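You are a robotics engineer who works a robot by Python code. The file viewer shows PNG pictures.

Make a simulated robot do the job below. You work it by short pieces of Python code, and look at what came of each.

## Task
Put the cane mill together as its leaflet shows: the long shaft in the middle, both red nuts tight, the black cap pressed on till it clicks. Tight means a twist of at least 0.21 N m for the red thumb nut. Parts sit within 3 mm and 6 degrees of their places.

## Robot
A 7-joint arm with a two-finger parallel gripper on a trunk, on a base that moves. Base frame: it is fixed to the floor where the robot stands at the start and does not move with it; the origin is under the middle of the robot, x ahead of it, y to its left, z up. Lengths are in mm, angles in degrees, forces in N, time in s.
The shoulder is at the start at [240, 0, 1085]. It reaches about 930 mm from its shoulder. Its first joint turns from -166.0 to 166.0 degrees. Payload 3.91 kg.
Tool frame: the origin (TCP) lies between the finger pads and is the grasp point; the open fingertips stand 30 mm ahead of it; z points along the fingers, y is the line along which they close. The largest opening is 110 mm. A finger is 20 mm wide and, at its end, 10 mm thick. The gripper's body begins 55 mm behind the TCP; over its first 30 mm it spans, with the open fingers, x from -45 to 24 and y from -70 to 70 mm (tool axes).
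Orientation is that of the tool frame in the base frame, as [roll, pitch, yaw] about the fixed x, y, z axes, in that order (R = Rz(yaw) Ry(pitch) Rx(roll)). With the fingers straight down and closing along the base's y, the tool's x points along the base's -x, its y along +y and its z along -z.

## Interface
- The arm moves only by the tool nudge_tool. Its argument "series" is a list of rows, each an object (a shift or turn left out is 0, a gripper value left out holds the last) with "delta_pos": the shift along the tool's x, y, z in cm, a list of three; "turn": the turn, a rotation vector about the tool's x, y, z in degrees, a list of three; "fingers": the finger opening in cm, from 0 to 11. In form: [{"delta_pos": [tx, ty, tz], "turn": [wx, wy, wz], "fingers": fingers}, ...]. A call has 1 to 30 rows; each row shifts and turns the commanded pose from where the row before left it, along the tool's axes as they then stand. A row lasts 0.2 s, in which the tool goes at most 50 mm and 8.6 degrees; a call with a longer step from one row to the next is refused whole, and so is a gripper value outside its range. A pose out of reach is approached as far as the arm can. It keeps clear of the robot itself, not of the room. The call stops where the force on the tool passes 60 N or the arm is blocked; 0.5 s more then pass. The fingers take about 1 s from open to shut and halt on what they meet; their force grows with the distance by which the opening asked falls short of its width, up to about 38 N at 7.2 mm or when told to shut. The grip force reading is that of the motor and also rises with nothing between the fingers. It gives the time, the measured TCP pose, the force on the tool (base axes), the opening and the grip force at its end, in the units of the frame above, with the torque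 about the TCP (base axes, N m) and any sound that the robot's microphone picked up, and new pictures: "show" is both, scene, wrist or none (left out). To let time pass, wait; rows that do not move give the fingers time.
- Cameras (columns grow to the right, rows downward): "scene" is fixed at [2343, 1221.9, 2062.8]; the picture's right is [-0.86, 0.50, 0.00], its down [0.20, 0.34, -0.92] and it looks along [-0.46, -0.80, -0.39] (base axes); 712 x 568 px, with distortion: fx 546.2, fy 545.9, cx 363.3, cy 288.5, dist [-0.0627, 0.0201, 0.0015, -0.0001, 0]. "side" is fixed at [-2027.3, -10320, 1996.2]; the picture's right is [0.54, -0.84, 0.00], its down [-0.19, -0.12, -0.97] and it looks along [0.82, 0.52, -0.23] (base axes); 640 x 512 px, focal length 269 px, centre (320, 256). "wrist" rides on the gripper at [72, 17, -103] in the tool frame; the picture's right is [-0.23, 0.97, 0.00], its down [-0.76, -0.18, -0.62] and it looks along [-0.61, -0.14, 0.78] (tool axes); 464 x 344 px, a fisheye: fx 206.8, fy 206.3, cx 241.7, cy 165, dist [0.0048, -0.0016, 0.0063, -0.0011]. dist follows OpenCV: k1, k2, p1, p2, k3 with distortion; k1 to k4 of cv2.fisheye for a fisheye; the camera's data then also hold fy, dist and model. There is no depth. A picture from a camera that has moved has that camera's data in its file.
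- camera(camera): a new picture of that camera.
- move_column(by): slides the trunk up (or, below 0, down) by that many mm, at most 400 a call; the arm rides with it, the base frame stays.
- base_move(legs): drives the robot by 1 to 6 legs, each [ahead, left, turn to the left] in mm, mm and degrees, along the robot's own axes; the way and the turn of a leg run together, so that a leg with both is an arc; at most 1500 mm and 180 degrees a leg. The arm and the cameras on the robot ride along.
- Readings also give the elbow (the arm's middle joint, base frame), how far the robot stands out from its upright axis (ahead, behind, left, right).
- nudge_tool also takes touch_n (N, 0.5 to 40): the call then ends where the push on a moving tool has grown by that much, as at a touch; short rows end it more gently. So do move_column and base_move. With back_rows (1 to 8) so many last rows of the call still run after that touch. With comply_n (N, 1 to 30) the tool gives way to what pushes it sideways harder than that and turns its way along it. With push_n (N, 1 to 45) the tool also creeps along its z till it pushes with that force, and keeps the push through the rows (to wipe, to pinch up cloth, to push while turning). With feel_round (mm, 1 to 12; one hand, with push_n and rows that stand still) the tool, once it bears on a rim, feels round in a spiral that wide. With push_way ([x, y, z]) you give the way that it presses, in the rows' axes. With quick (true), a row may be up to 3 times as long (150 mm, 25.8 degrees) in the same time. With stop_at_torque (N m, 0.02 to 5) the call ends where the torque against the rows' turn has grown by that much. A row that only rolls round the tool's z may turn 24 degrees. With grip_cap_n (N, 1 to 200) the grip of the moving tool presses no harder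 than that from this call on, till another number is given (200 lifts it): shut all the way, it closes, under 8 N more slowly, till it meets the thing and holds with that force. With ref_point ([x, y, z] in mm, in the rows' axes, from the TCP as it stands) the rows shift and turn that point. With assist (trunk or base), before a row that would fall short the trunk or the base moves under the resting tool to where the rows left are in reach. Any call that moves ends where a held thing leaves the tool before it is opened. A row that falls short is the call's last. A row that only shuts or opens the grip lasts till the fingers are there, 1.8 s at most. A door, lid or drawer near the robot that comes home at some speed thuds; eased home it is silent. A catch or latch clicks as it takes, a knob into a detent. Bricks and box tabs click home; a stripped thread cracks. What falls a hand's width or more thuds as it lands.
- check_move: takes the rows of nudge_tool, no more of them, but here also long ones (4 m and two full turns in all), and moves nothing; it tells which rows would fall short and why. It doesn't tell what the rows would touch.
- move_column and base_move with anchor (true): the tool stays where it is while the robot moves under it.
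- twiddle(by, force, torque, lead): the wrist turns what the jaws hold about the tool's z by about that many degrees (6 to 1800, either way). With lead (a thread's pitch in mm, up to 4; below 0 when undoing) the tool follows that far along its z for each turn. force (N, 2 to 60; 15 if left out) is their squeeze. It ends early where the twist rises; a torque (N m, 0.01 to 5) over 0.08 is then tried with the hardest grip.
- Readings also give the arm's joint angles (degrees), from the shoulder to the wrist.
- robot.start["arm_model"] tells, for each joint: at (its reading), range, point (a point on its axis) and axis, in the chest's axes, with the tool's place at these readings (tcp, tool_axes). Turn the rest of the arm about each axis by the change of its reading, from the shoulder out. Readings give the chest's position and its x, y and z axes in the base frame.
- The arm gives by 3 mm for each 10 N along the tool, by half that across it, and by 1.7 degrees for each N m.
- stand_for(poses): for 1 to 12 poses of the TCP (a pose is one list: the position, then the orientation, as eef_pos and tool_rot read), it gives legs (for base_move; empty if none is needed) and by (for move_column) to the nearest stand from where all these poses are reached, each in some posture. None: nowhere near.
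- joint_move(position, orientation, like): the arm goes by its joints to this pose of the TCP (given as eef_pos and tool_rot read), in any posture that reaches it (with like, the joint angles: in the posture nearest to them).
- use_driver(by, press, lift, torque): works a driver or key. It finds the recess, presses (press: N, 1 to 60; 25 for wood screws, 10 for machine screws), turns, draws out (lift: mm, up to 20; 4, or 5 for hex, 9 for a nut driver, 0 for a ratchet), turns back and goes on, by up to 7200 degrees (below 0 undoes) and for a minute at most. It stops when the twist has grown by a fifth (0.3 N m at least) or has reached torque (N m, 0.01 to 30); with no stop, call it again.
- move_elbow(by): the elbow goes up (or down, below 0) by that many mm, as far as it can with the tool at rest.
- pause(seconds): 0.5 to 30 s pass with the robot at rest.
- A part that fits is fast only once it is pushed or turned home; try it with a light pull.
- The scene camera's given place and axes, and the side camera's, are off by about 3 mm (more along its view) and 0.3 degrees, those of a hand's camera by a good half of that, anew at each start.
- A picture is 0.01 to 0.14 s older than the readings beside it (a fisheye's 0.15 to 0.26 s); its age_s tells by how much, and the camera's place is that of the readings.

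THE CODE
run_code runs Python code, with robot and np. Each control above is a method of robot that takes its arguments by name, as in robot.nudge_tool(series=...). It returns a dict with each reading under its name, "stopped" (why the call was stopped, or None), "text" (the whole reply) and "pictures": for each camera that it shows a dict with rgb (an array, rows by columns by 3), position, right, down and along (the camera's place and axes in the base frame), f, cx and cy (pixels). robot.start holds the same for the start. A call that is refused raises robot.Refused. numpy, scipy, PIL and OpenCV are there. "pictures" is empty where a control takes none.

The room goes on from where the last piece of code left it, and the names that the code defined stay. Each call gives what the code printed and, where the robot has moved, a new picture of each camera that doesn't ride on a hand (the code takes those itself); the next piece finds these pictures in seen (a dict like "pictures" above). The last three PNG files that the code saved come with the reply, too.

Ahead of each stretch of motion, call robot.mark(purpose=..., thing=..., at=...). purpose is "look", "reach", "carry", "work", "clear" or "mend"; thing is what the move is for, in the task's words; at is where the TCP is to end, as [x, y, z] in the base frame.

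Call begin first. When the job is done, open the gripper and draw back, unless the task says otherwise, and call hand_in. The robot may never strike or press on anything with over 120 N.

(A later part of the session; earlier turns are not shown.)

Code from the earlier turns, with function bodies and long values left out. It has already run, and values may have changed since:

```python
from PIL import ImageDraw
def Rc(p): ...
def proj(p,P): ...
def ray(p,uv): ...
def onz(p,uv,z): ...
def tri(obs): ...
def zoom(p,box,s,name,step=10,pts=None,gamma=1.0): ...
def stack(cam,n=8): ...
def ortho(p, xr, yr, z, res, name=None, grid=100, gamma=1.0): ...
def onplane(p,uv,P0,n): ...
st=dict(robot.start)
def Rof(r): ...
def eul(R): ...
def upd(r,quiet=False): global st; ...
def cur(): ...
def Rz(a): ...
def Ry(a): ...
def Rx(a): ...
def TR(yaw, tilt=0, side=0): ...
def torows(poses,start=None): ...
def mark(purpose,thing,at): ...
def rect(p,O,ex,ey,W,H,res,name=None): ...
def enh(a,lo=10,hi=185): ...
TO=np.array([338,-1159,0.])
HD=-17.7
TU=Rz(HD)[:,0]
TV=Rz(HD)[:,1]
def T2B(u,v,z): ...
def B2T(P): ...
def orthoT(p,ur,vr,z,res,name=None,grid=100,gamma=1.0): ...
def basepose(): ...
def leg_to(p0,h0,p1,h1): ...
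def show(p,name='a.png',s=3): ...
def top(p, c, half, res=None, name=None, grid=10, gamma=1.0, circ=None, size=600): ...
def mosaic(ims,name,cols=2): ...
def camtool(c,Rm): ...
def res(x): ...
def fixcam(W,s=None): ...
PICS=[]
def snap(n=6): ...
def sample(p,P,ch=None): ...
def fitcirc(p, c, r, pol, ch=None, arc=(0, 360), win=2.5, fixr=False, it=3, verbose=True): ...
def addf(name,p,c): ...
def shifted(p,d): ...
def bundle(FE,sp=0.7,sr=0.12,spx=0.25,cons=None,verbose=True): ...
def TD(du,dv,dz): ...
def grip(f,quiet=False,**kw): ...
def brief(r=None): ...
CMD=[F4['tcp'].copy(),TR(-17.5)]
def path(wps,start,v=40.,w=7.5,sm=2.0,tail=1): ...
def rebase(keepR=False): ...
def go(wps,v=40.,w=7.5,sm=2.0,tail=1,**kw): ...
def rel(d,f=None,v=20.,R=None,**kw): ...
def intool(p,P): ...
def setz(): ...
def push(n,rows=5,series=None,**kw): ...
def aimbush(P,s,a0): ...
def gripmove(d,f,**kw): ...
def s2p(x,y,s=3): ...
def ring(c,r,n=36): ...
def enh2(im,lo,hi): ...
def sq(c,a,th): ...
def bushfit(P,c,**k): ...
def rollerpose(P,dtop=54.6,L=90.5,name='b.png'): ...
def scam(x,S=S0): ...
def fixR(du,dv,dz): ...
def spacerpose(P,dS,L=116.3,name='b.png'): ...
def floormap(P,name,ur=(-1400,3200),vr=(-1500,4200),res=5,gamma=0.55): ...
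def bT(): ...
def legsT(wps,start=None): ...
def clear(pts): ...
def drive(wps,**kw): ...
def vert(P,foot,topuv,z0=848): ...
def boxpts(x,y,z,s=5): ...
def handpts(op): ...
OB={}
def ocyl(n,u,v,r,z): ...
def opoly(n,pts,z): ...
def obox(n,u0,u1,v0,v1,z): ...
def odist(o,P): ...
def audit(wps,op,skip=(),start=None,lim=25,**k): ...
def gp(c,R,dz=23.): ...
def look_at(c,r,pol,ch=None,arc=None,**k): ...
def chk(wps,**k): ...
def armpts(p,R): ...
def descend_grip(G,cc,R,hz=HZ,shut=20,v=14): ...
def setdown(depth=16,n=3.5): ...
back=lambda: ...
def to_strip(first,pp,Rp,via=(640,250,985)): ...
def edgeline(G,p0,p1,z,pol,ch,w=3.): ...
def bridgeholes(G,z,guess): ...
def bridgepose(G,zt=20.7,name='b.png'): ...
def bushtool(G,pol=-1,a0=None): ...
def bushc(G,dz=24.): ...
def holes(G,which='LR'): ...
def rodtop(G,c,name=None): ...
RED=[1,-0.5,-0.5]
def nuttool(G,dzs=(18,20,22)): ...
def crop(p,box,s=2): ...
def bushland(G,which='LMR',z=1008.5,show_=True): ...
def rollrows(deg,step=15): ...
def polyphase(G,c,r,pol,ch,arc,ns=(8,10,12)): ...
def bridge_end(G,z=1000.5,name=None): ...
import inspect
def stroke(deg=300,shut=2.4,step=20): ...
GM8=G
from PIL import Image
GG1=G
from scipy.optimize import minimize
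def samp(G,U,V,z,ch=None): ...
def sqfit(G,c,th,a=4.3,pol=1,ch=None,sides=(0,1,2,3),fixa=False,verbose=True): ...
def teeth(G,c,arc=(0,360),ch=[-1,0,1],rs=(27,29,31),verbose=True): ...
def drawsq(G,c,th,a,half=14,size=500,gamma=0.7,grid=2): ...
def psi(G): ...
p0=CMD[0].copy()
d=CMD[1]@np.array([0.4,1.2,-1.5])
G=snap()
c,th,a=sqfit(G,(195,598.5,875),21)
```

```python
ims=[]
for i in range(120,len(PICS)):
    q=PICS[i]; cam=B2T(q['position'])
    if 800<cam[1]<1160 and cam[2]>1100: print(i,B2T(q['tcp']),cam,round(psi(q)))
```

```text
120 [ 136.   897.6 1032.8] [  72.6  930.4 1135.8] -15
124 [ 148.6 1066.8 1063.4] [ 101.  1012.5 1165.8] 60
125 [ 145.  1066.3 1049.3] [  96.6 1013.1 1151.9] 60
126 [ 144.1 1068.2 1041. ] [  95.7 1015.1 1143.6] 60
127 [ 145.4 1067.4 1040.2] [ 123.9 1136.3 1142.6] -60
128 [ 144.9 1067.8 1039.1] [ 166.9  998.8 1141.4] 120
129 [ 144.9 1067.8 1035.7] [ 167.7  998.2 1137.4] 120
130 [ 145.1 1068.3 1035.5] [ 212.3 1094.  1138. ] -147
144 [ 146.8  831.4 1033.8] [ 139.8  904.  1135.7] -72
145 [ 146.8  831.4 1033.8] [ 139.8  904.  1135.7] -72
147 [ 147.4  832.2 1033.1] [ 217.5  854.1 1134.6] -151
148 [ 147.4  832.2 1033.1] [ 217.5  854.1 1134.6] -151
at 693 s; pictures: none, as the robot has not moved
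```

```python
ims=[]
for i in (126,128,129):
    q=PICS[i]; cb,rb=fitcirc(q,(135,1001.4,1008.5),15,-1,[1,0,-1],win=3)
    c,th,a=sqfit(q,(cb[0],cb[1],1032),-14,a=4,pol=-1); ims.append(drawsq(q,c,th,a,half=10,size=330,gamma=1.2))
for i in (126,129,145):
    q=PICS[i]; cb,rb=fitcirc(q,(166,950,1008.5),15,-1,[1,0,-1],win=3)
    ims.append(top(q,(cb[0],cb[1],1052),12,size=330,grid=2,gamma=1.2))
mosaic(ims,'b.png',cols=3)
Image.fromarray(np.clip(GM8['rgb'][::-1,::-1],0,255).astype(np.uint8)).crop((280,180,450,300)).resize((1020,720),Image.BICUBIC).save('c.png')
```

```text
circle [ 134.5 1000.9 1008.5] r 14.88 rms 0.12 n 72
square [ 134.4 1000.6] z 1032 ang -11.4 side 7.44 score 766
circle [ 132.1 1001.2 1008.5] r 14.77 rms 0.09 n 72
square [ 132.1 1001.3] z 1032 ang -14.5 side 6.97 score 809
circle [ 134.8 1000.9 1008.5] r 14.80 rms 0.10 n 72
square [ 134.9 1000.8] z 1032 ang -11.3 side 7.01 score 779
circle [ 167.3  949.8 1008.5] r 15.12 rms 0.12 n 61
circle [ 164.7  949.7 1008.5] r 16.18 rms 0.56 n 44
circle [ 169.   949.7 1008.5] r 14.75 rms 0.55 n 33
at 693 s; pictures: b.png, c.png
```

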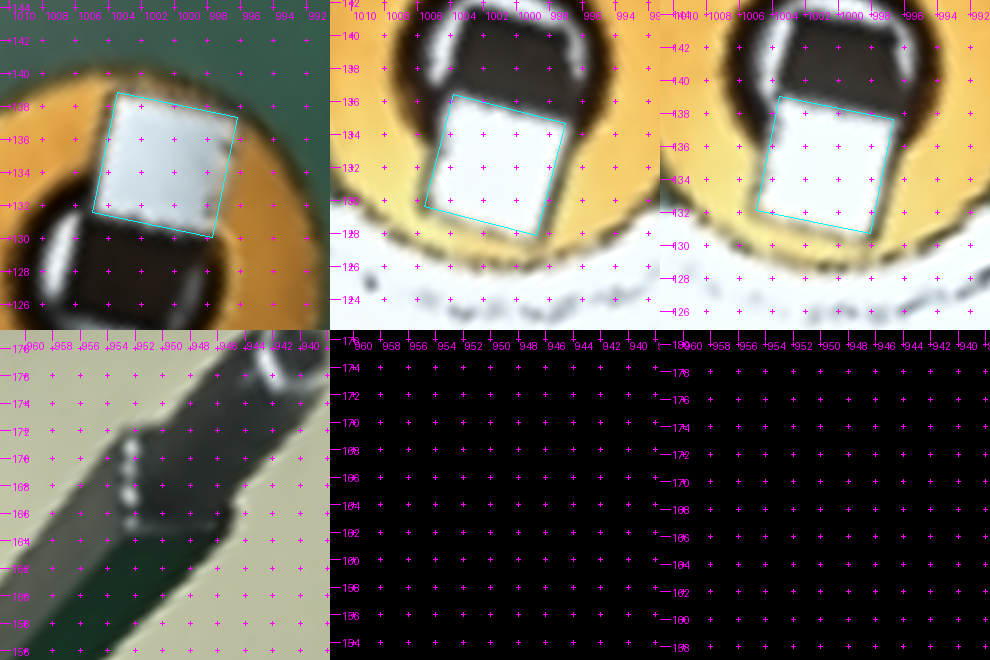

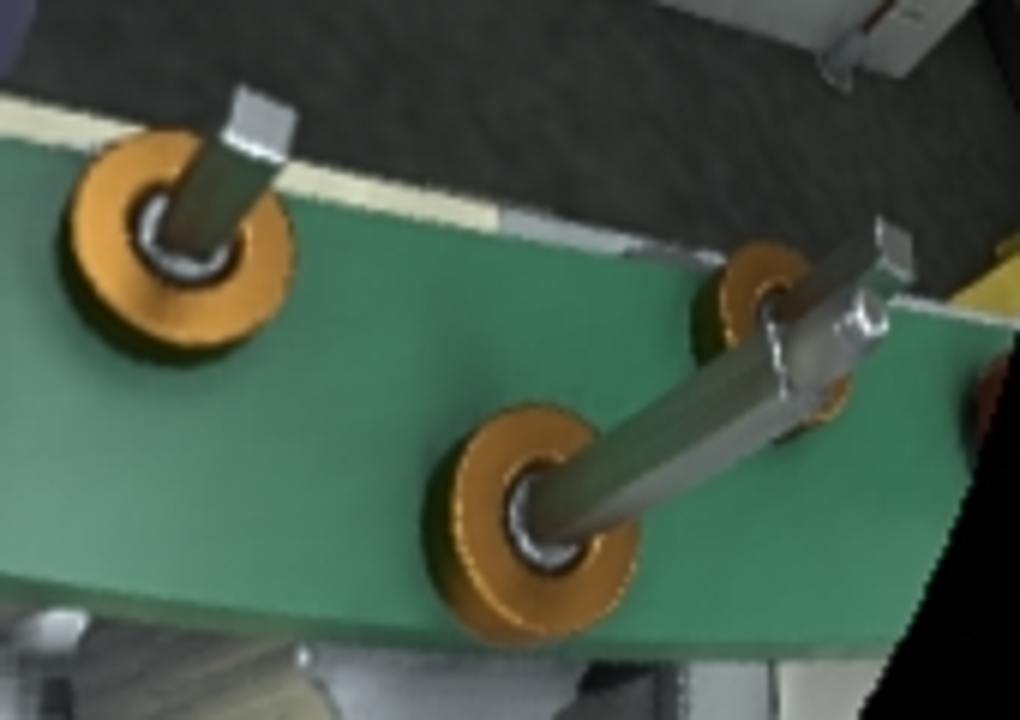

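```python
p0=CMD[0].copy()
for k in ('gearN','gearN hub'): OB.pop(k,None)
mark('carry','gear',T2B(134.8,1001.3,1054))
W=[(p0+[0,0,50],None,None,25),(T2B(165,700,1100),TR(HD-170),None,45),(T2B(130,900,1122),TR(HD-187),None,45),(T2B(134.8,1001.3,1118),TR(HD-192.5),None,35),(T2B(134.8,1001.3,1090),None,None,14)]
chk(W); audit(W,23)
r=go(W)
G=snap(); GG4=G; show(G,'a.png',2); t=B2T(G['tcp']); print(t,psi(G))
c,th,a=sqfit(G,t+[0,0,-18.1],psi(G)+180); print(intool(G,T2B(*c))); teeth(G,(c[0],c[1],t[2]-34),arc=(-60,45))
top(G,(150,1000,1008.5),90,name='b.png',gamma=0.8)
```

```text
in reach
rows 19 max stretch 627 {}
t 696.7 T [ 134.6 1004.1 1088.5] rot [179.9, 0.2, -30.0] F [ 0.5 -0.2 -2.5] M [0.02, -0.02, 0.01] open 22.8 grip 37.8 stop None q [-22.4, 106.0, -91.8, 71.4, -74.1, 93.4, 106.1] elbow [ 124.   642.1 1261.5]
   err [-0.2  2.8 -1.5] [-0.1  0.2  0.2]
[ 134.9 1003.4 1089.2] 167.67544444944207
square [ 134.7 1003.4] z 1071.1 ang 348.0 side 9.10 score 263
[-0.1 -0.  18.1]
teeth phase 19.9 amp 15.4
at 697 s; pictures: scene, side, a.png, b.png
```

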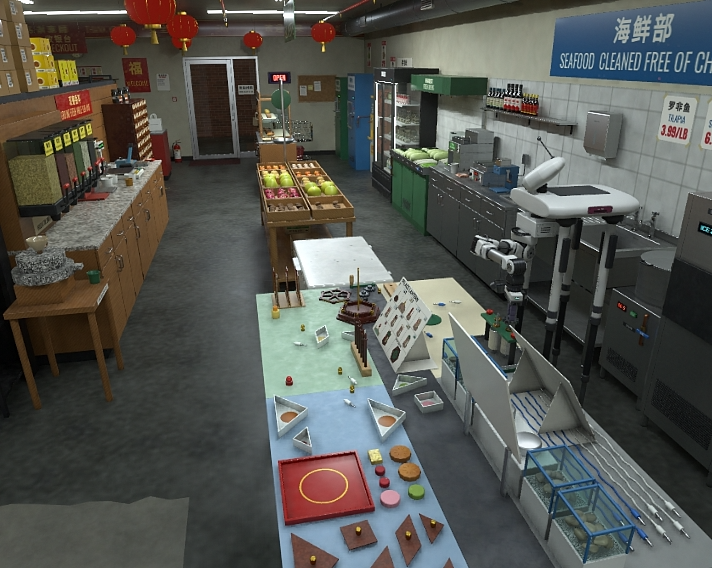

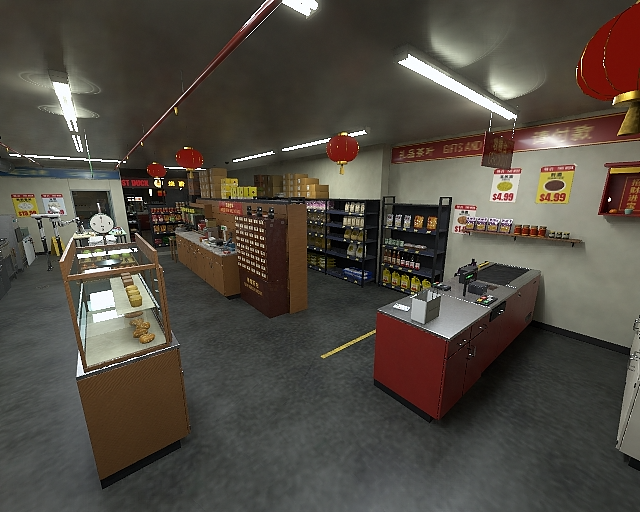

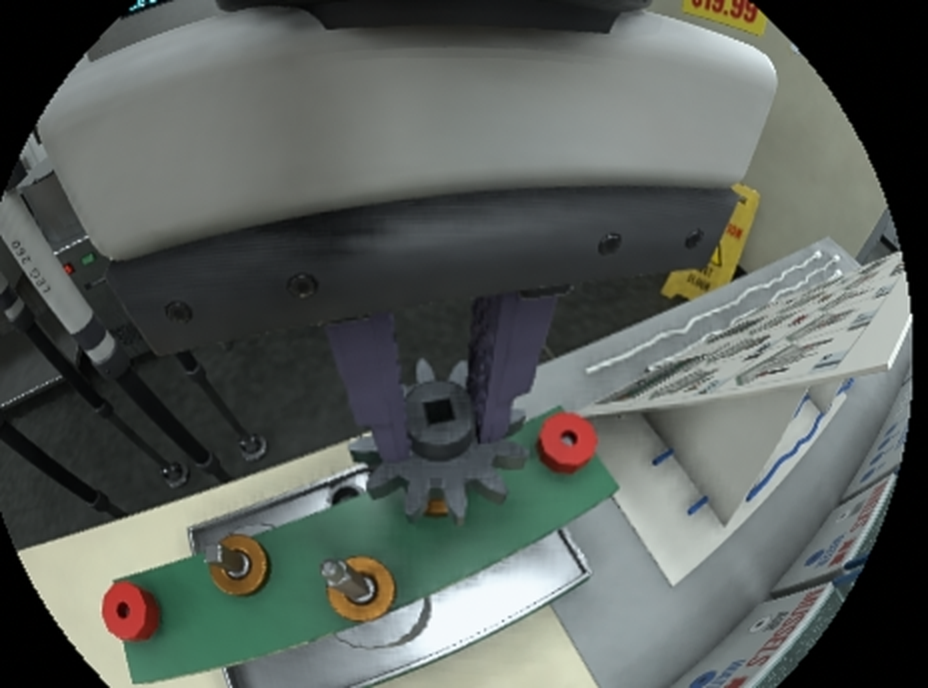

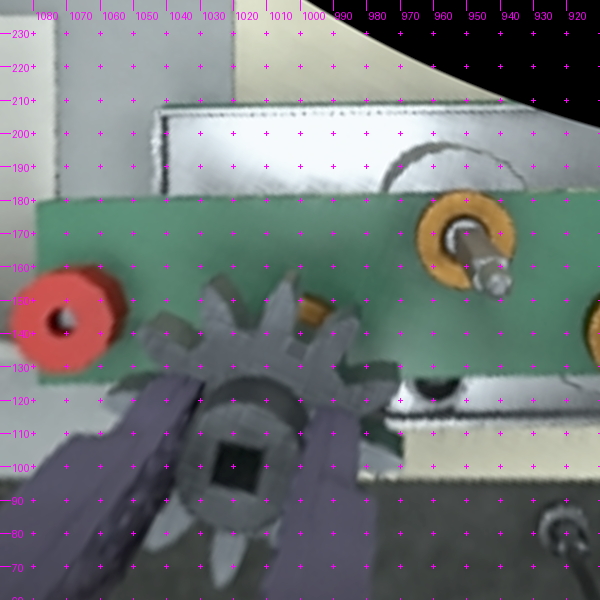

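```python
MILL={'M':(20,0,1008.5),'L':(-10,52,1008.5),'R':(-10,-52,1008.5),'NL':(0,118,1016.3),'NR':(0,-118,1016.3)}
def land(G,which,org=(146,950),dz=0,verbose=True,zs=None):
    cam=B2T(G['position']); A=[];B=[]; ims=[]
    for k in which:
        x,y,z=MILL[k]; z=(zs or {}).get(k,z)+dz; c=(org[0]+x-0.0085*y,org[1]+y,z); a=np.degrees(np.arctan2(c[1]-cam[1],c[0]-cam[0]))
        if k[0]=='N': cc,r=fitcirc(G,c,14.4,-1,RED,arc=(a-90,a+90),win=3.5,fixr=False,verbose=False); cc,r2=fitcirc(G,cc,14.4,-1,RED,arc=(a-90,a+90),win=2,fixr=True,verbose=False)
        else: cc,r=fitcirc(G,c,15,-1,[1,0,-1],arc=(a-115,a+115),win=3.5,verbose=False); cc,r2=fitcirc(G,cc,14.85,-1,[1,0,-1],arc=(a-115,a+115),win=2,fixr=True,verbose=False)
        if verbose: print(k,np.round(cc,2),'r %.2f'%r)
        A.append((x,y)); B.append(cc[:2]); ims.append(top(G,cc,20,size=250,grid=5,circ=[(cc[0],cc[1],r2)]))
    A=np.array(A,float); B=np.array(B); a=A[:,0]+1j*A[:,1]; b=B[:,0]+1j*B[:,1]
    if len(a)>1: s=np.vdot(a-a.mean(),b-b.mean())/np.vdot(a-a.mean(),a-a.mean())
    else: s=np.exp(0.0085j)
    o=b.mean()-s*a.mean(); res=b-(o+s*a)
    out={k:np.array([(o+s*(v[0]+1j*v[1])).real,(o+s*(v[0]+1j*v[1])).imag]) for k,v in MILL.items()}
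    print('scale %.4f ang %.2f'%(abs(s),np.degrees(np.angle(s))),'res',np.round(res,2),{k:np.round(out[k],2).tolist() for k in 'LMR'})
    mosaic(ims,'b.png',cols=len(ims)); return out
for dz in (0,1,-1): land(G,['NL','M','R','NR'],org=(149,950.5),dz=dz)
print('older'); land(PICS[126],['L','M']); land(PICS[148],['NR','R','M'],org=(146,950))
o=land(G,['NL','M','R','NR'],org=(149,950.5))
```

```text
NL [ 145.7 1067.5 1016.3] r 14.46
M [ 168.4  950.4 1008.5] r 14.64
R [ 139.1  898.3 1008.5] r 14.82
NR [ 148.6  832.6 1016.3] r 14.18
scale 0.9956 ang 0.78 res [-0.5-0.1j  0.7+0.j   0.6+0.1j -0.8-0.j ] {'L': [137.13, 1001.74], 'M': [167.7, 950.38], 'R': [138.54, 898.21]}
NL [ 146.1 1066.9 1017.3] r 14.38
M [ 168.7  950.6 1009.5] r 14.56
R [ 139.5  898.8 1009.5] r 14.75
NR [ 149.   833.5 1017.3] r 14.10
scale 0.9891 ang 0.78 res [-0.5-0.1j  0.7+0.1j  0.6+0.1j -0.8-0.1j] {'L': [137.57, 1001.57], 'M': [167.94, 950.54], 'R': [138.97, 898.71]}
NL [ 145.3 1068.1 1015.3] r 14.52
M [ 168.1  950.2 1007.5] r 14.71
R [ 138.7  897.8 1007.5] r 14.91
NR [ 148.3  831.7 1015.3] r 14.25
scale 1.0020 ang 0.78 res [-0.5-0.j   0.6-0.j   0.6+0.1j -0.8-0.j ] {'L': [136.7, 1001.92], 'M': [167.47, 950.23], 'R': [138.11, 897.72]}
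older
L [ 134.6 1000.8 1008.5] r 14.80
M [ 167.5  949.5 1008.5] r 15.07
scale 1.0147 ang 2.67 res [-0.+0.j -0.+0.j] {'L': [134.6, 1000.8], 'M': [167.46, 949.51], 'R': [139.51, 895.39]}
NR [ 146.7  832.  1016.3] r 14.42
R [ 137.   898.2 1008.5] r 14.73
M [ 166.4  950.7 1008.5] r 14.87
scale 1.0043 ang 0.19 res [-0.2-0.j   0.4-0.1j -0.2+0.1j] {'L': [136.25, 1002.75], 'M': [166.56, 950.63], 'R': [136.61, 898.31]}
NL [ 145.7 1067.5 1016.3] r 14.46
M [ 168.4  950.4 1008.5] r 14.64
R [ 139.1  898.3 1008.5] r 14.82
NR [ 148.6  832.6 1016.3] r 14.18
scale 0.9956 ang 0.78 res [-0.5-0.1j  0.7+0.j   0.6+0.1j -0.8-0.j ] {'L': [137.13, 1001.74], 'M': [167.7, 950.38], 'R': [138.54, 898.21]}
at 697 s; pictures: b.png
```

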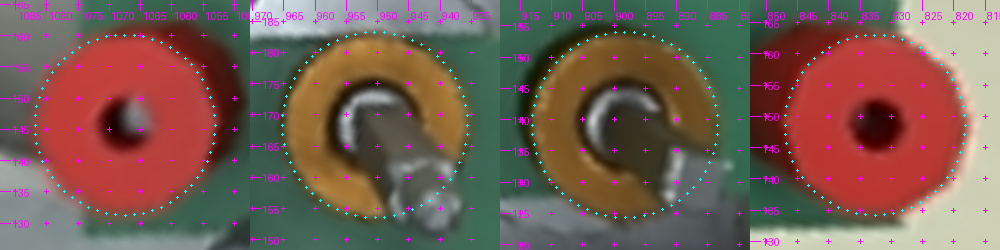

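```python
p0=CMD[0].copy()
r=go([(p0+TD(2.2,-1.2,-8),None,None,3)],sm=0,tail=1)
def gearlook(dz=18.1,which=('NL','M','R','NR'),org=(148,950.5),key='L',dzl=-0.7):
    G=snap(); show(G,'a.png',2); t=B2T(G['tcp']); print(t,'psi %.1f'%psi(G))
    c,th,a=sqfit(G,t+[0,0,-dz],(psi(G)+45)%90-45); print('in tool',np.round(intool(G,T2B(*c)),2))
    o=land(G,which,org=org,dz=dzl); print('to go',np.round(o[key]-c[:2],2)); return G
G=GG5=gearlook()
top(G,(142,1001,1008),22,name='c.png',grid=5,gamma=0.7)
```

```text
t 697.7 T [ 136.  1000.5 1081. ] rot [179.9, 0.2, -30.0] F [-0.2 -0.2 -2.4] M [-0.01, -0.03, -0.04] open 22.8 grip 37.8 stop None q [-21.8, 105.5, -92.1, 72.2, -74.4, 92.8, 106.2] elbow [ 128.1  640.4 1262.6]
   err [-1.   0.4 -1. ] [-0.1  0.2  0.2]
[ 136.4 1000.5 1082.5] psi 167.7
square [ 136.2 1000.5] z 1064.4 ang -11.8 side 9.12 score 267
in tool [-0.1  0.  18.1]
NL [ 144.4 1068.5 1015.6] r 14.63
M [ 167.3  950.  1007.8] r 14.78
R [ 137.9  897.3 1007.8] r 14.96
NR [ 147.5  831.  1015.6] r 14.40
scale 1.0065 ang 0.80 res [-0.5-0.j   0.6-0.1j  0.6+0.j  -0.7+0.j ] {'L': [135.76, 1001.95], 'M': [166.68, 950.04], 'R': [137.22, 897.29]}
to go [-0.5  1.5]
at 698 s; pictures: scene, side, a.png, b.png, c.png
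```

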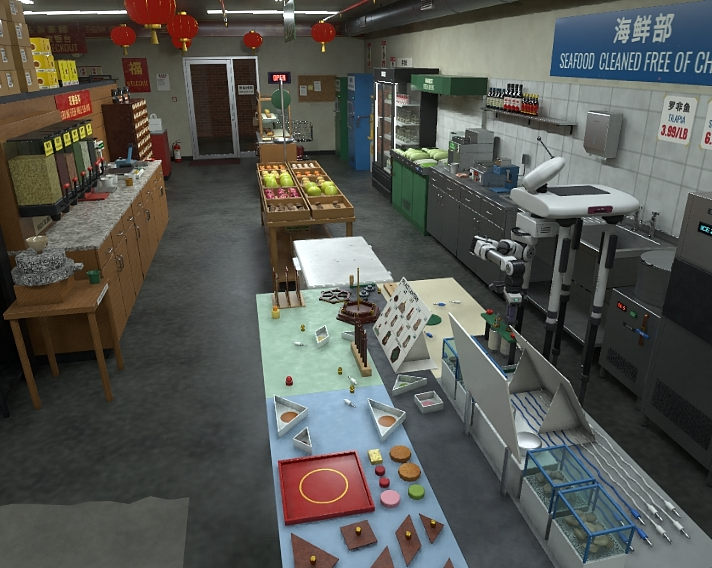

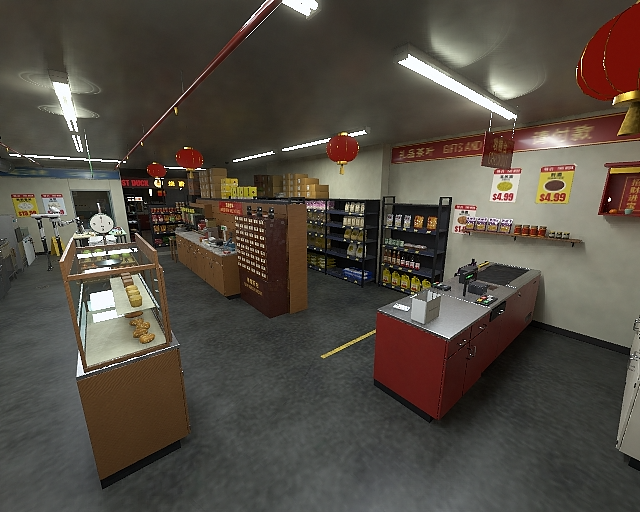

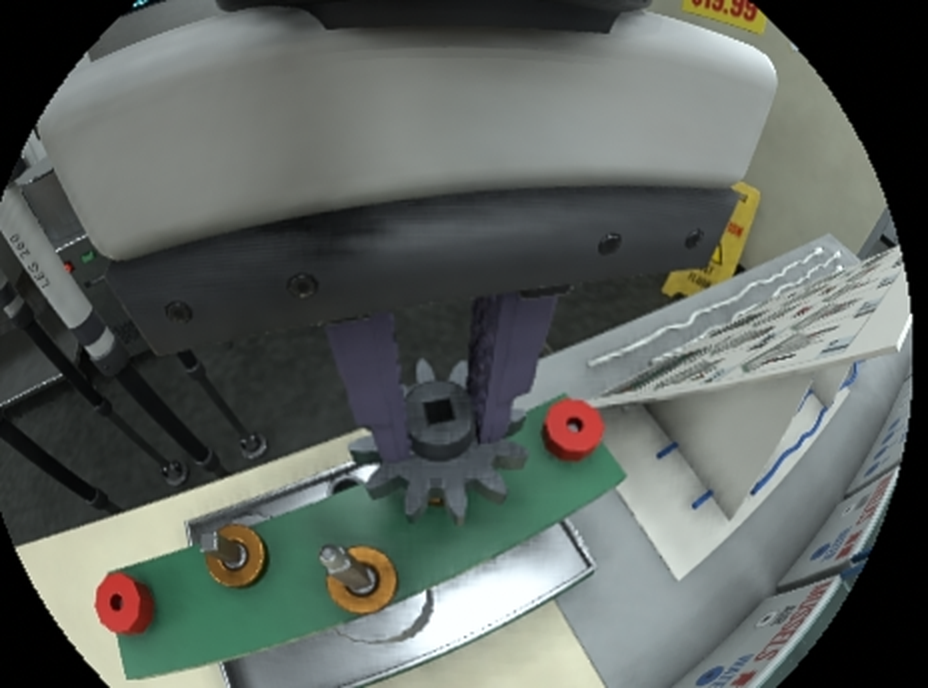

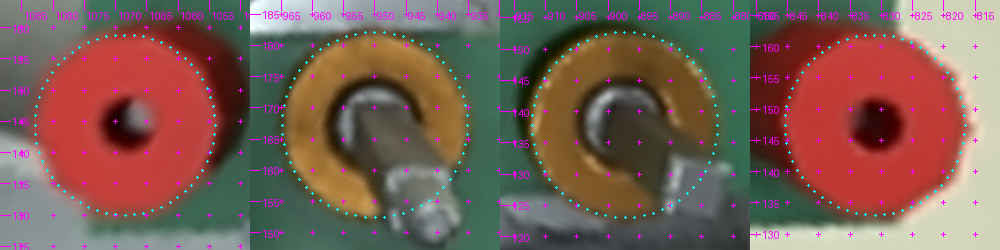

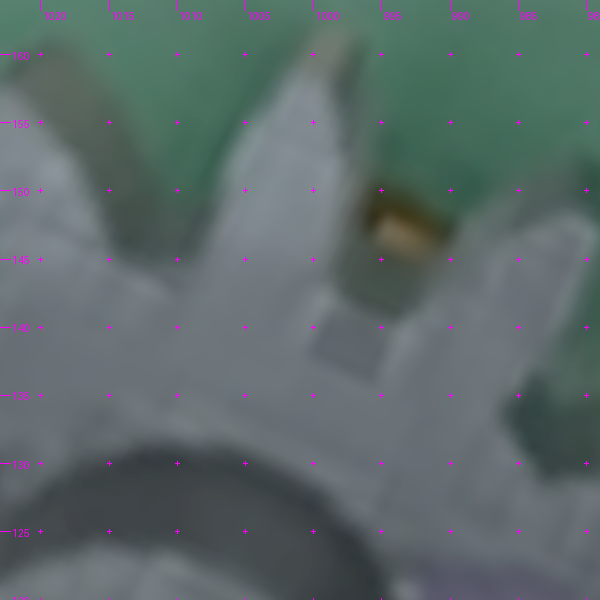

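```python
p0=CMD[0].copy()
r=go([(p0+TD(-0.2,1.3,-1),None,None,1.5),(p0+TD(-0.2,1.3,-8),None,None,2),(p0+TD(-0.2,1.3,-33),None,None,4)],sm=0,tail=1,touch_n=5)
if r['stopped']: setz()
G=GG6=gearlook()
```

```text
>> stopped in row 12: the force on the tool changed by as much as was asked; the commanded pose now lies on the row's line, as far along as the tool got
STOPPED stopped in row 12: the force on the tool changed by as much as was asked; the commanded pose now lies on the row's line, as far along as the tool got
t 700.6 T [ 137.1 1002.9 1053.4] rot [179.8, 0.2, -30.0] F [ 0.  -1.5 -1.9] M [-0.06, 0.04, -0.04] open 22.8 grip 37.3 stop stopped in row 12: the force on the tool changed by as much as was asked; the commanded pose now lies on the row's line, as far along as the tool got q [-21.8, 103.5, -93.7, 73.2, -75.8, 90.5, 106.7] elbow [ 127.8  640.7 1248.9]
   err [0.3 1.5 4.4] [-0.2  0.2  0.2]
[ 137.2 1002.  1053.8] psi 167.7
square [ 137.4 1001.7] z 1035.7 ang -11.5 side 9.92 score 182
in tool [ 0.3  0.1 18.1]
NL [ 144.7 1069.  1015.6] r 14.74
M [ 167.6  949.3 1007.8] r 14.89
R [ 138.   896.2 1007.8] r 15.13
NR [ 147.6  829.2 1015.6] r 14.57
scale 1.0163 ang 0.78 res [-0.5-0.j   0.5-0.1j  0.7+0.1j -0.7-0.1j] {'L': [135.88, 1001.81], 'M': [167.08, 949.39], 'R': [137.31, 896.13]}
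to go [-1.6  0.1]
at 701 s; pictures: scene, side, a.png, b.png
```

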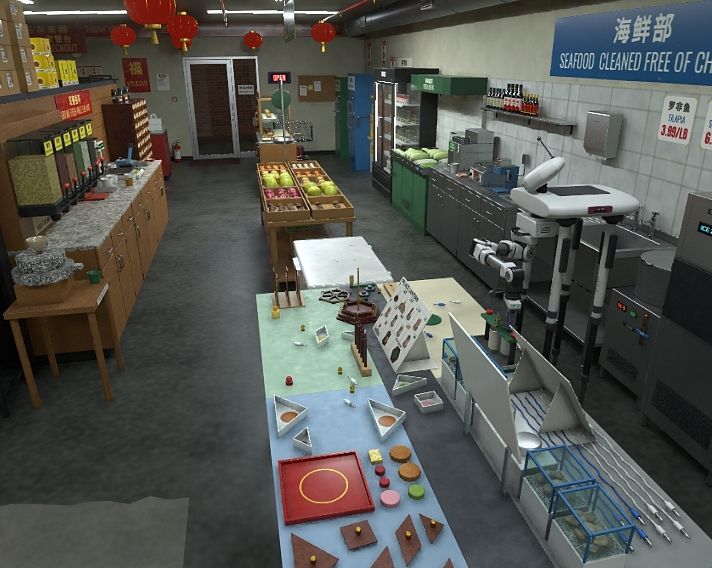

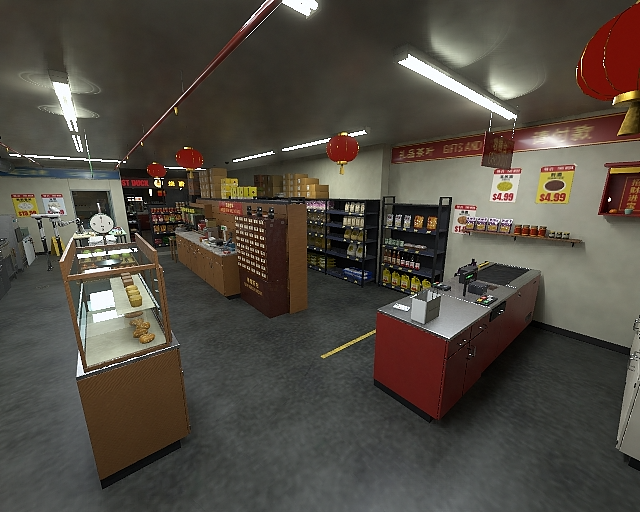

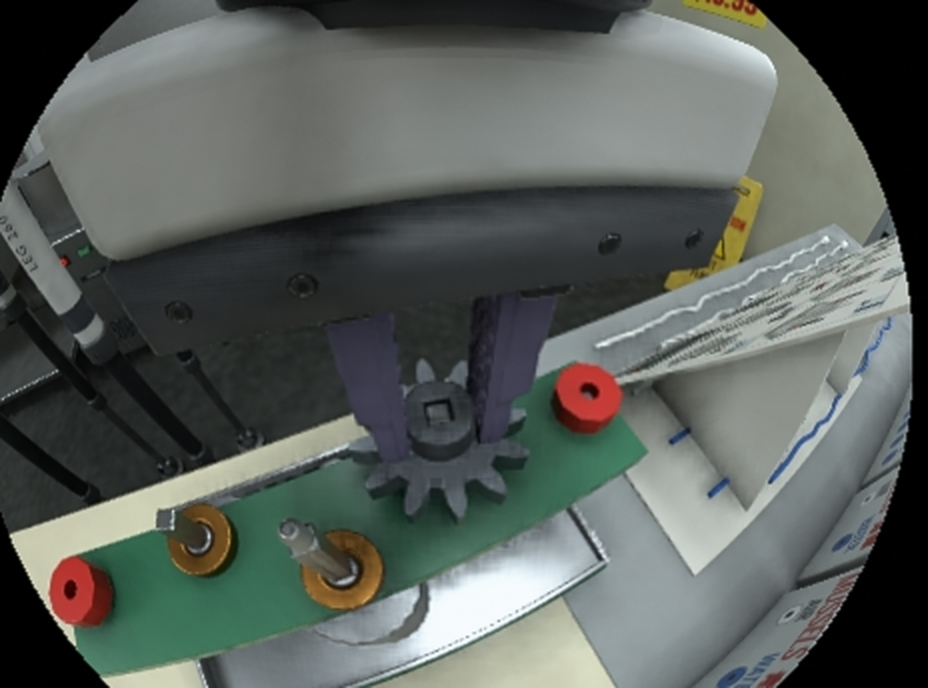

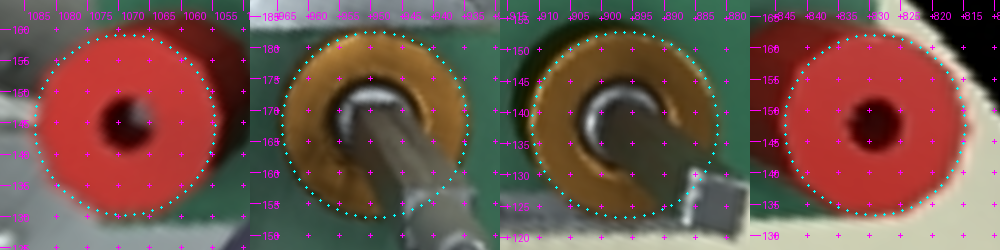

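```python
mark('clear','gear',T2B(137,1002,1125))
grip(38,True)
p0=CMD[0].copy()
r=go([(p0+[0,0,25],None,None,15),(p0+TD(0,-10,75),None,None,30)])
G=snap(); GG7=G; show(G,'a.png',2); print(B2T(G['tcp']))
o=land(G,['NL','M','R','NR'],org=(147,950.5),dz=0)
teeth(G,(o['L'][0],o['L'][1],1019.6),arc=(-90,90),ch=[1,-1,0])
top(G,(150,985,1019.6),60,name='c.png',gamma=0.8)
ocyl('gearL',135.5,1001.5,35,1020); ocyl('gearL hub',135.5,1001.5,13,1036); ocyl('nutR',146.7,832.3,15,1017)
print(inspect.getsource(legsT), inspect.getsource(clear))
```

```text
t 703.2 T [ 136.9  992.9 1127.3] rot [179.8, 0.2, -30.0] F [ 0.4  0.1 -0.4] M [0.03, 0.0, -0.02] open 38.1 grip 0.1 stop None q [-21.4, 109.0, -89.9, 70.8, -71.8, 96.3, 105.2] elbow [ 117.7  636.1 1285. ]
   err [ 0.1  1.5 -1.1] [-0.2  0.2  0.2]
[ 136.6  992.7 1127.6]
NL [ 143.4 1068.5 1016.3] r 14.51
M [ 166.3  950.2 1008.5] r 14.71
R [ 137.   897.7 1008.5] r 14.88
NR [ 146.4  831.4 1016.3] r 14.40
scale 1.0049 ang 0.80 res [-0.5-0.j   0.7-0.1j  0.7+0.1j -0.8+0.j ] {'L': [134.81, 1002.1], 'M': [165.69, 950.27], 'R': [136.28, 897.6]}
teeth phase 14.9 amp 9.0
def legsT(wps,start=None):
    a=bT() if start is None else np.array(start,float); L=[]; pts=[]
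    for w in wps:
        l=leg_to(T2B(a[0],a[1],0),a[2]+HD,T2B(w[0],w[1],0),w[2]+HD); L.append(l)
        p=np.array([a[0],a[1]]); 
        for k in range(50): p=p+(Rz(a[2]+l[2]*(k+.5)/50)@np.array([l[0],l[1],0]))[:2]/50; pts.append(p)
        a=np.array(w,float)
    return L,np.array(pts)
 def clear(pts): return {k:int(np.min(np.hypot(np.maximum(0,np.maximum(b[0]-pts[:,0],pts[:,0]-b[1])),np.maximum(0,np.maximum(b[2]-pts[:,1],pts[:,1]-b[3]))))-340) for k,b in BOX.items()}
at 703 s; pictures: scene, side, a.png, b.png, c.png
```

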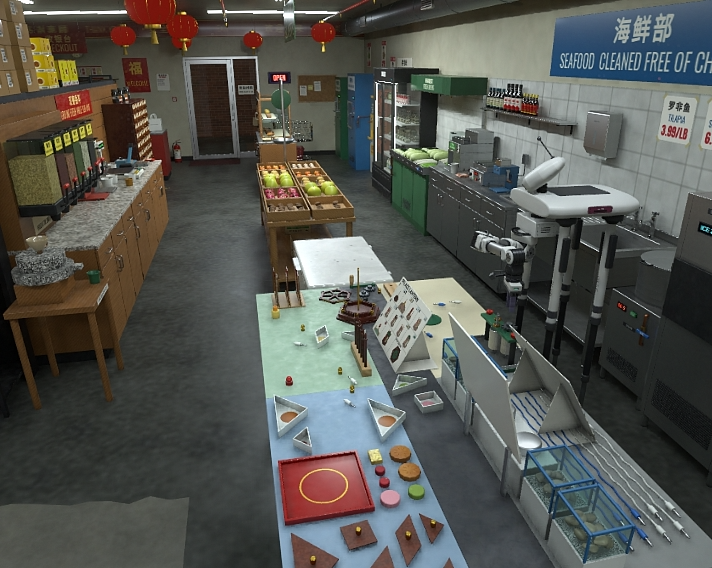

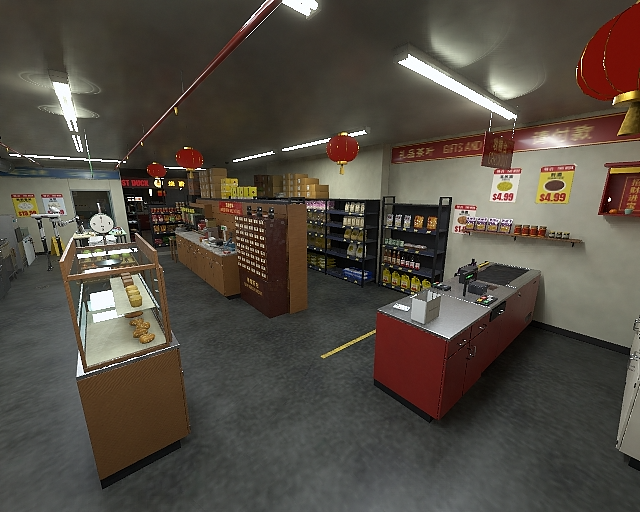

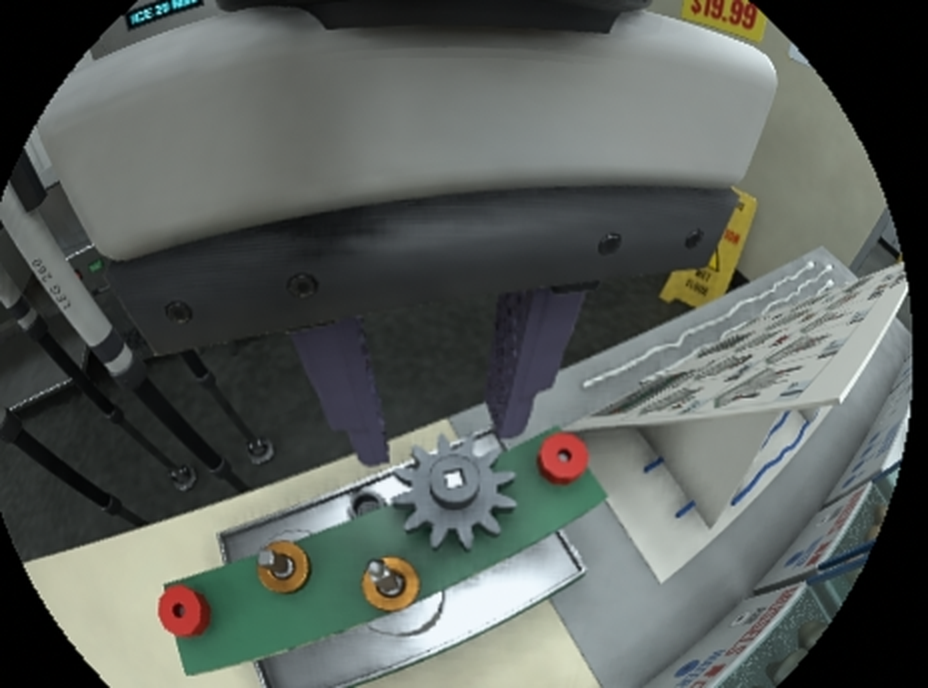

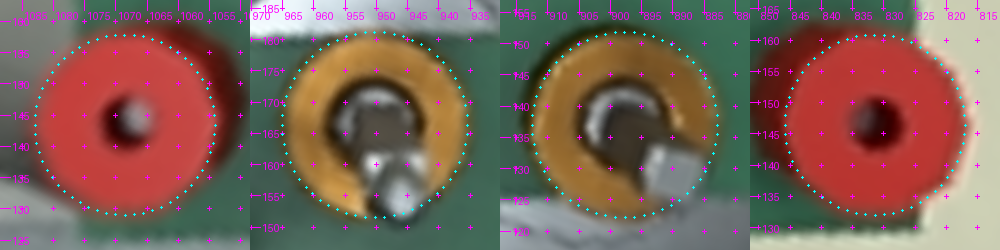

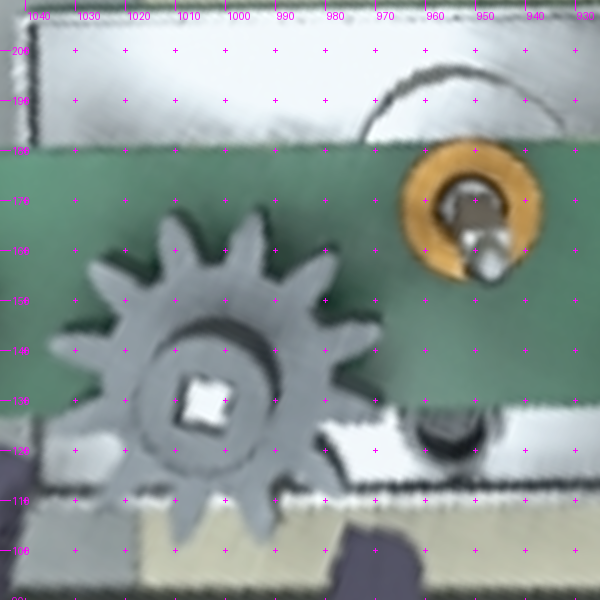

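```python
mark('reach','gear',T2B(582,158,893))
print(bT())
r=drive([(-355,316,0)])
print(B2T(st['chest position']), st['trunk travel left (down, up)'])
G=snap(); show(G,'a.png',2)
for tl in (0,-4):
    W=[(T2B(290,500,1110),TR(HD-185),40,45),(T2B(540,220,1010),TR(HD-172,tl),None,45),(T2B(582,158,965),TR(HD-170,tl),None,30),(T2B(582,158,893),None,None,25)]
    try: chk(W)
    except Exception as e: print(e)
    audit(W,38)
```

```text
[-421.9  482.2   -0.4]
[[67.4, -165.9, 0.4]] {'table': 15, 'cooler': 414, 'fruit': 1873, 'side table': 2181, 'herbs': 2426, 'sink': 299}
base [-356.6  309.8    0.1] chest heading 0.19
t 705.3 T [ 200.3  826.3 1126.9] rot [179.8, 0.2, -29.5] F [-0.9  0.5 -0.7] M [-0.01, -0.01, -0.02] open 38.1 grip 0.1 stop None q [-21.4, 109.0, -89.9, 70.8, -71.8, 96.3, 105.2] elbow [ 186.9  470.4 1283.7]
[-215.3  311.2 1163.9] [-680.0, 2.0]
in reach
rows 25 max stretch 717 {('gear2S hub', 'hand'): (7, 22), ('gear1S', 'hand'): (21, 23), ('gear2S', 'hand'): (3, 23)}
in reach
rows 25 max stretch 704 {('gear2S hub', 'hand'): (7, 22), ('gear2S', 'hand'): (2, 23), ('gear1S', 'hand'): (23, 23)}
at 705 s; pictures: scene, side, a.png
```

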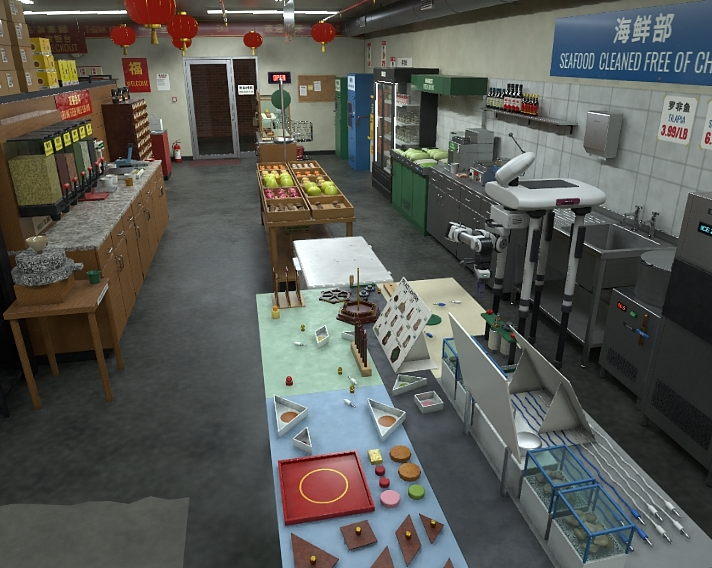

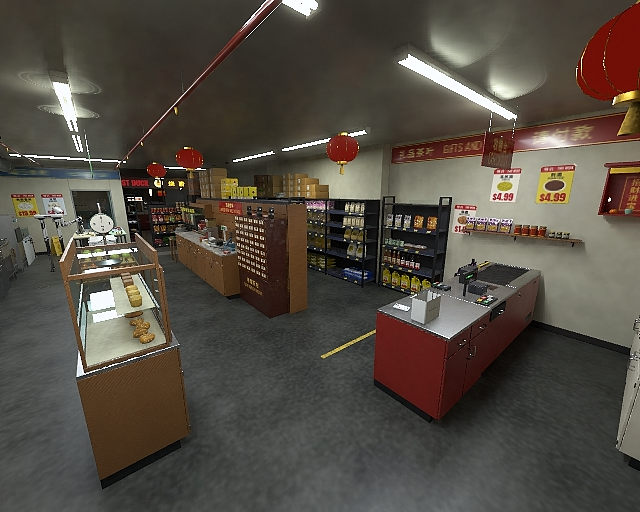

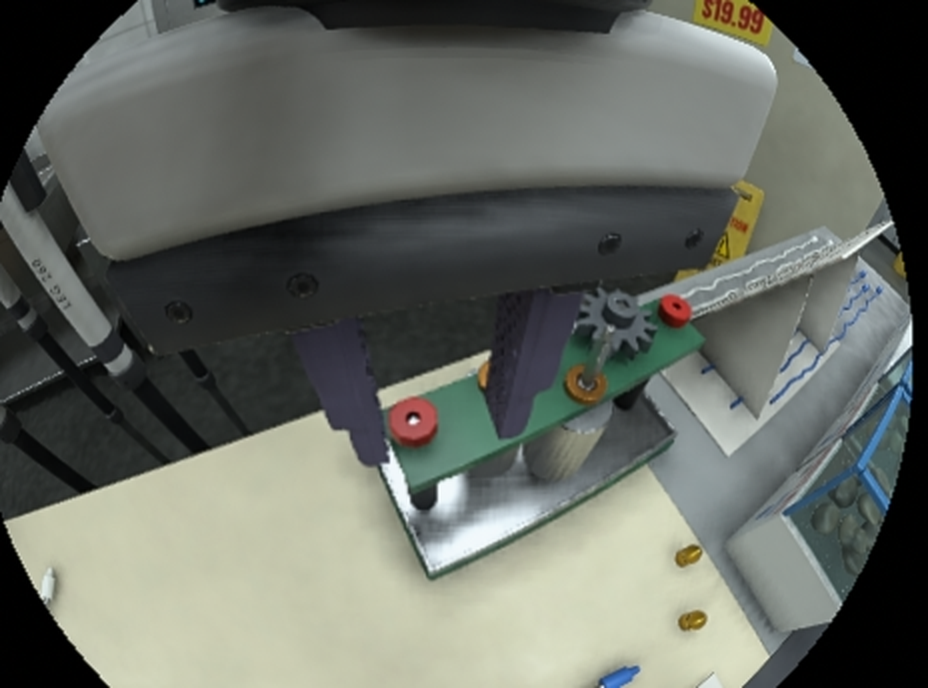

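```python
W=[(T2B(290,500,1110),TR(HD-185),40,45),(T2B(540,220,1010),TR(HD-172,-4),None,45),(T2B(582,158,965),TR(HD-170,-4),None,30),(T2B(582,158,932),None,None,20)]
r=go(W)
G=snap(); GG8=G; show(G,'a.png',2); print(B2T(G['tcp']),psi(G))
a=top(G,(582,158,859),45,size=500,grid=10,gamma=0.7); b=top(G,(582,158,875),18,size=500,grid=5,gamma=0.6); mosaic([a,b],'b.png')
```

```text
t 710.4 T [583.  159.3 931.4] rot [179.9, -4.0, -7.7] F [-0.9 -0.2 -0.9] M [0.02, 0.0, -0.01] open 40.0 grip 0.1 stop None q [32.7, 88.1, -91.7, 39.6, -89.7, 83.5, -3.1] elbow [ 207.1  149.2 1152.7]
   err [ 1.   1.3 -0.6] [-0.1 -0.  -0. ]
[583.9 158.6 932.1] -170.0074841716874
at 710 s; pictures: scene, side, a.png, b.png
```

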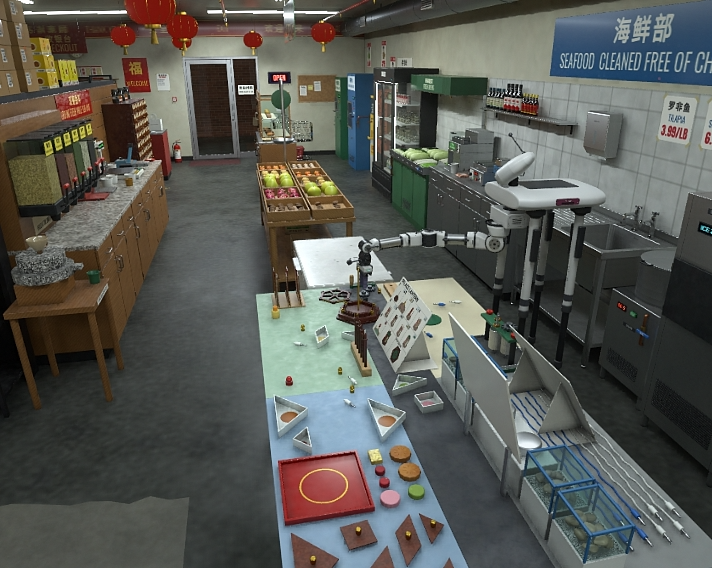

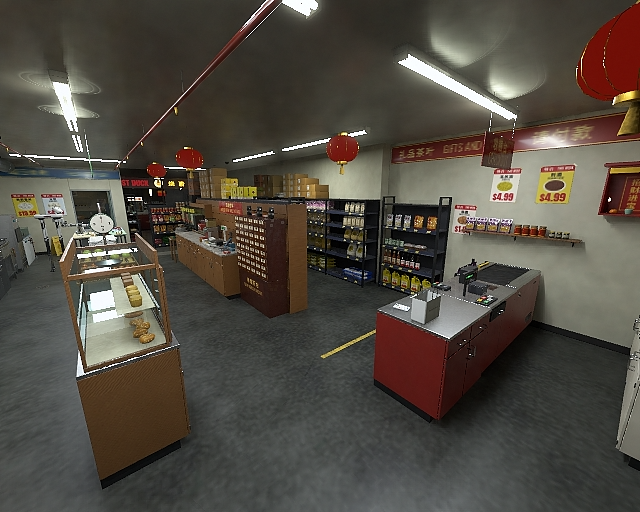

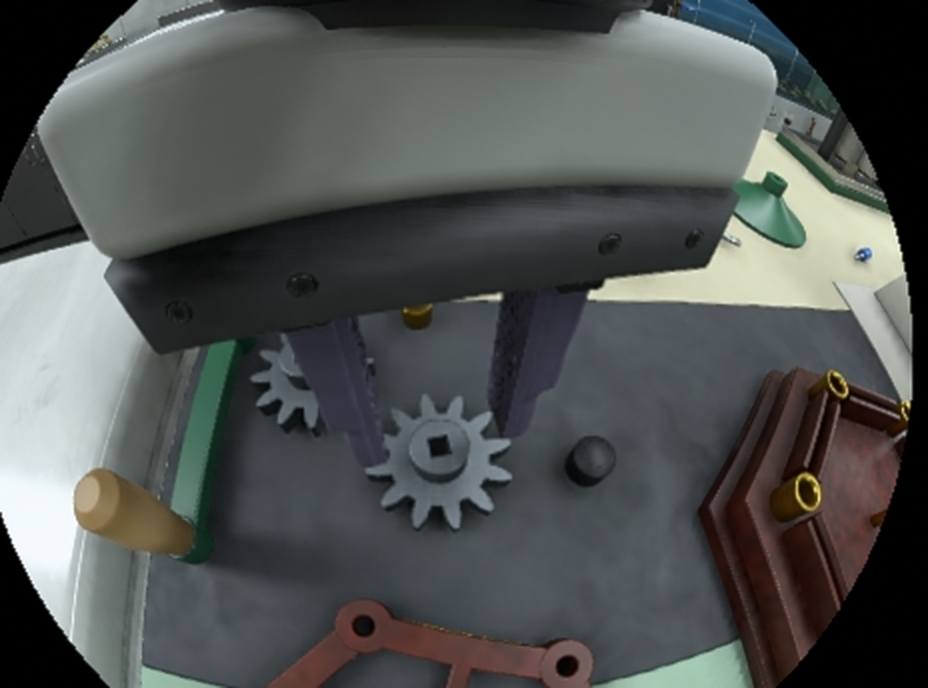

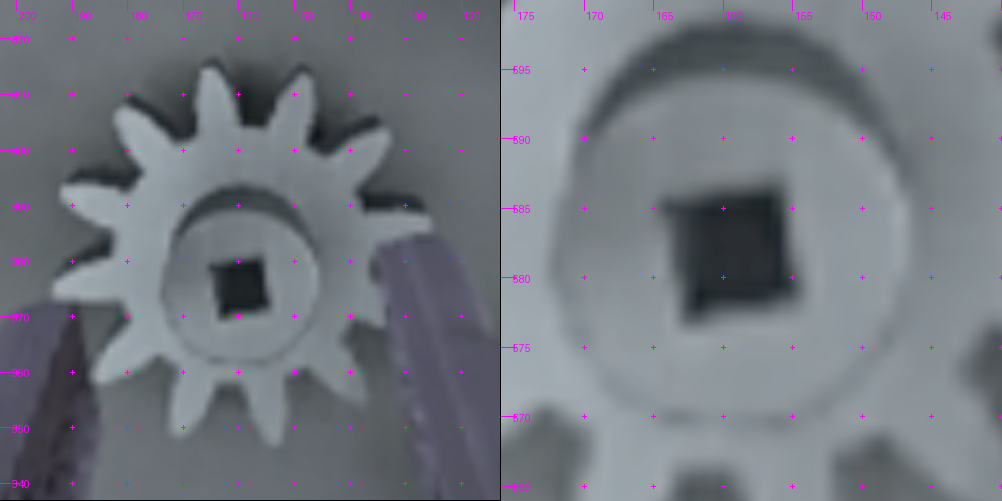

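```python
c,th,a=sqfit(G,(581.7,159.5,875),10); teeth(G,(c[0],c[1],859),ch=None,arc=(-60,90)); teeth(G,(c[0],c[1],859),ch=None,arc=(120,240))
cc,rc=fitcirc(G,(588,232,864),11,0,None,win=3)
mosaic([top(G,(588,232,864),22,size=450,grid=5,gamma=0.5,circ=[(cc[0],cc[1],rc)]),top(G,(565,60,858),85,size=450,grid=20,gamma=0.7)],'b.png')
print(B2T(G['tcp']), np.round(B2T(CMD[0]),1))
```

```text
square [581.8 159.4] z 875 ang 9.9 side 8.73 score 374
teeth phase 10.9 amp 70.4
teeth phase 10.1 amp 52.0
circle [587.6 232.6 864. ] r 10.87 rms 0.34 n 72
[583.9 158.6 932.1] [582. 158. 932.]
at 710 s; pictures: b.png
```

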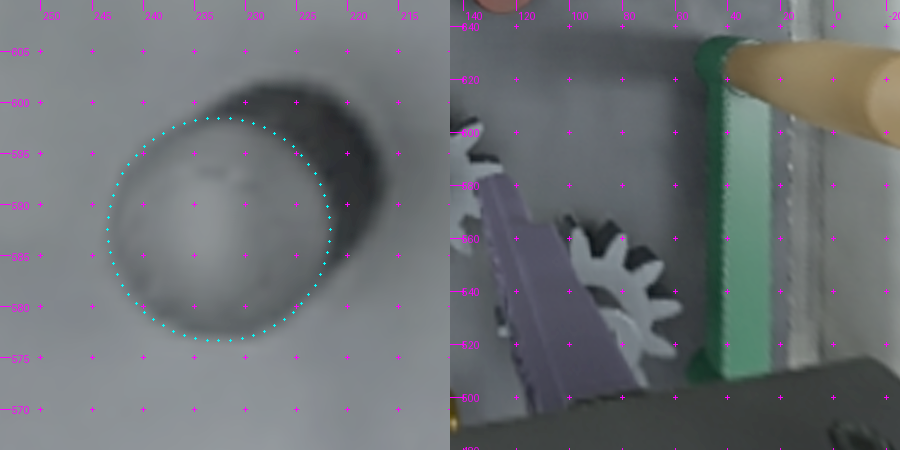

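```python
p0=CMD[0].copy()
r=go([(p0+TD(-3.0,0.8,-20),Rz(0.4)@CMD[1],36,14),(p0+TD(-3.0,0.8,-38),None,None,12)])
G=snap(); GG9=G; show(G,'a.png',2); print(B2T(G['tcp']),psi(G))
c,th,a=sqfit(G,(581.8,159.4,875),10); teeth(G,(c[0],c[1],859),ch=None,arc=(-50,70)); print(intool(G,T2B(*c)))
drawsq(G,c,th,a).save('b.png')
```

```text
t 711.7 T [580.6 159.9 892.7] rot [179.9, -4.0, -7.1] F [-0.3 -0.5  0.2] M [-0.01, -0.01, -0.01] open 36.1 grip 0.1 stop None q [32.9, 85.2, -92.9, 40.0, -90.7, 80.5, -3.2] elbow [ 208.1  145.9 1131.7]
   err [ 1.6  1.1 -1.3] [-0.1 -0.   0.2]
[581.2 159.8 894.2] -169.40420301677545
square [582.2 158.5] z 875 ang 9.6 side 8.83 score 272
teeth phase 11.0 amp 62.3
[-0.6  1.4 19.2]
at 712 s; pictures: scene, side, a.png, b.png
```

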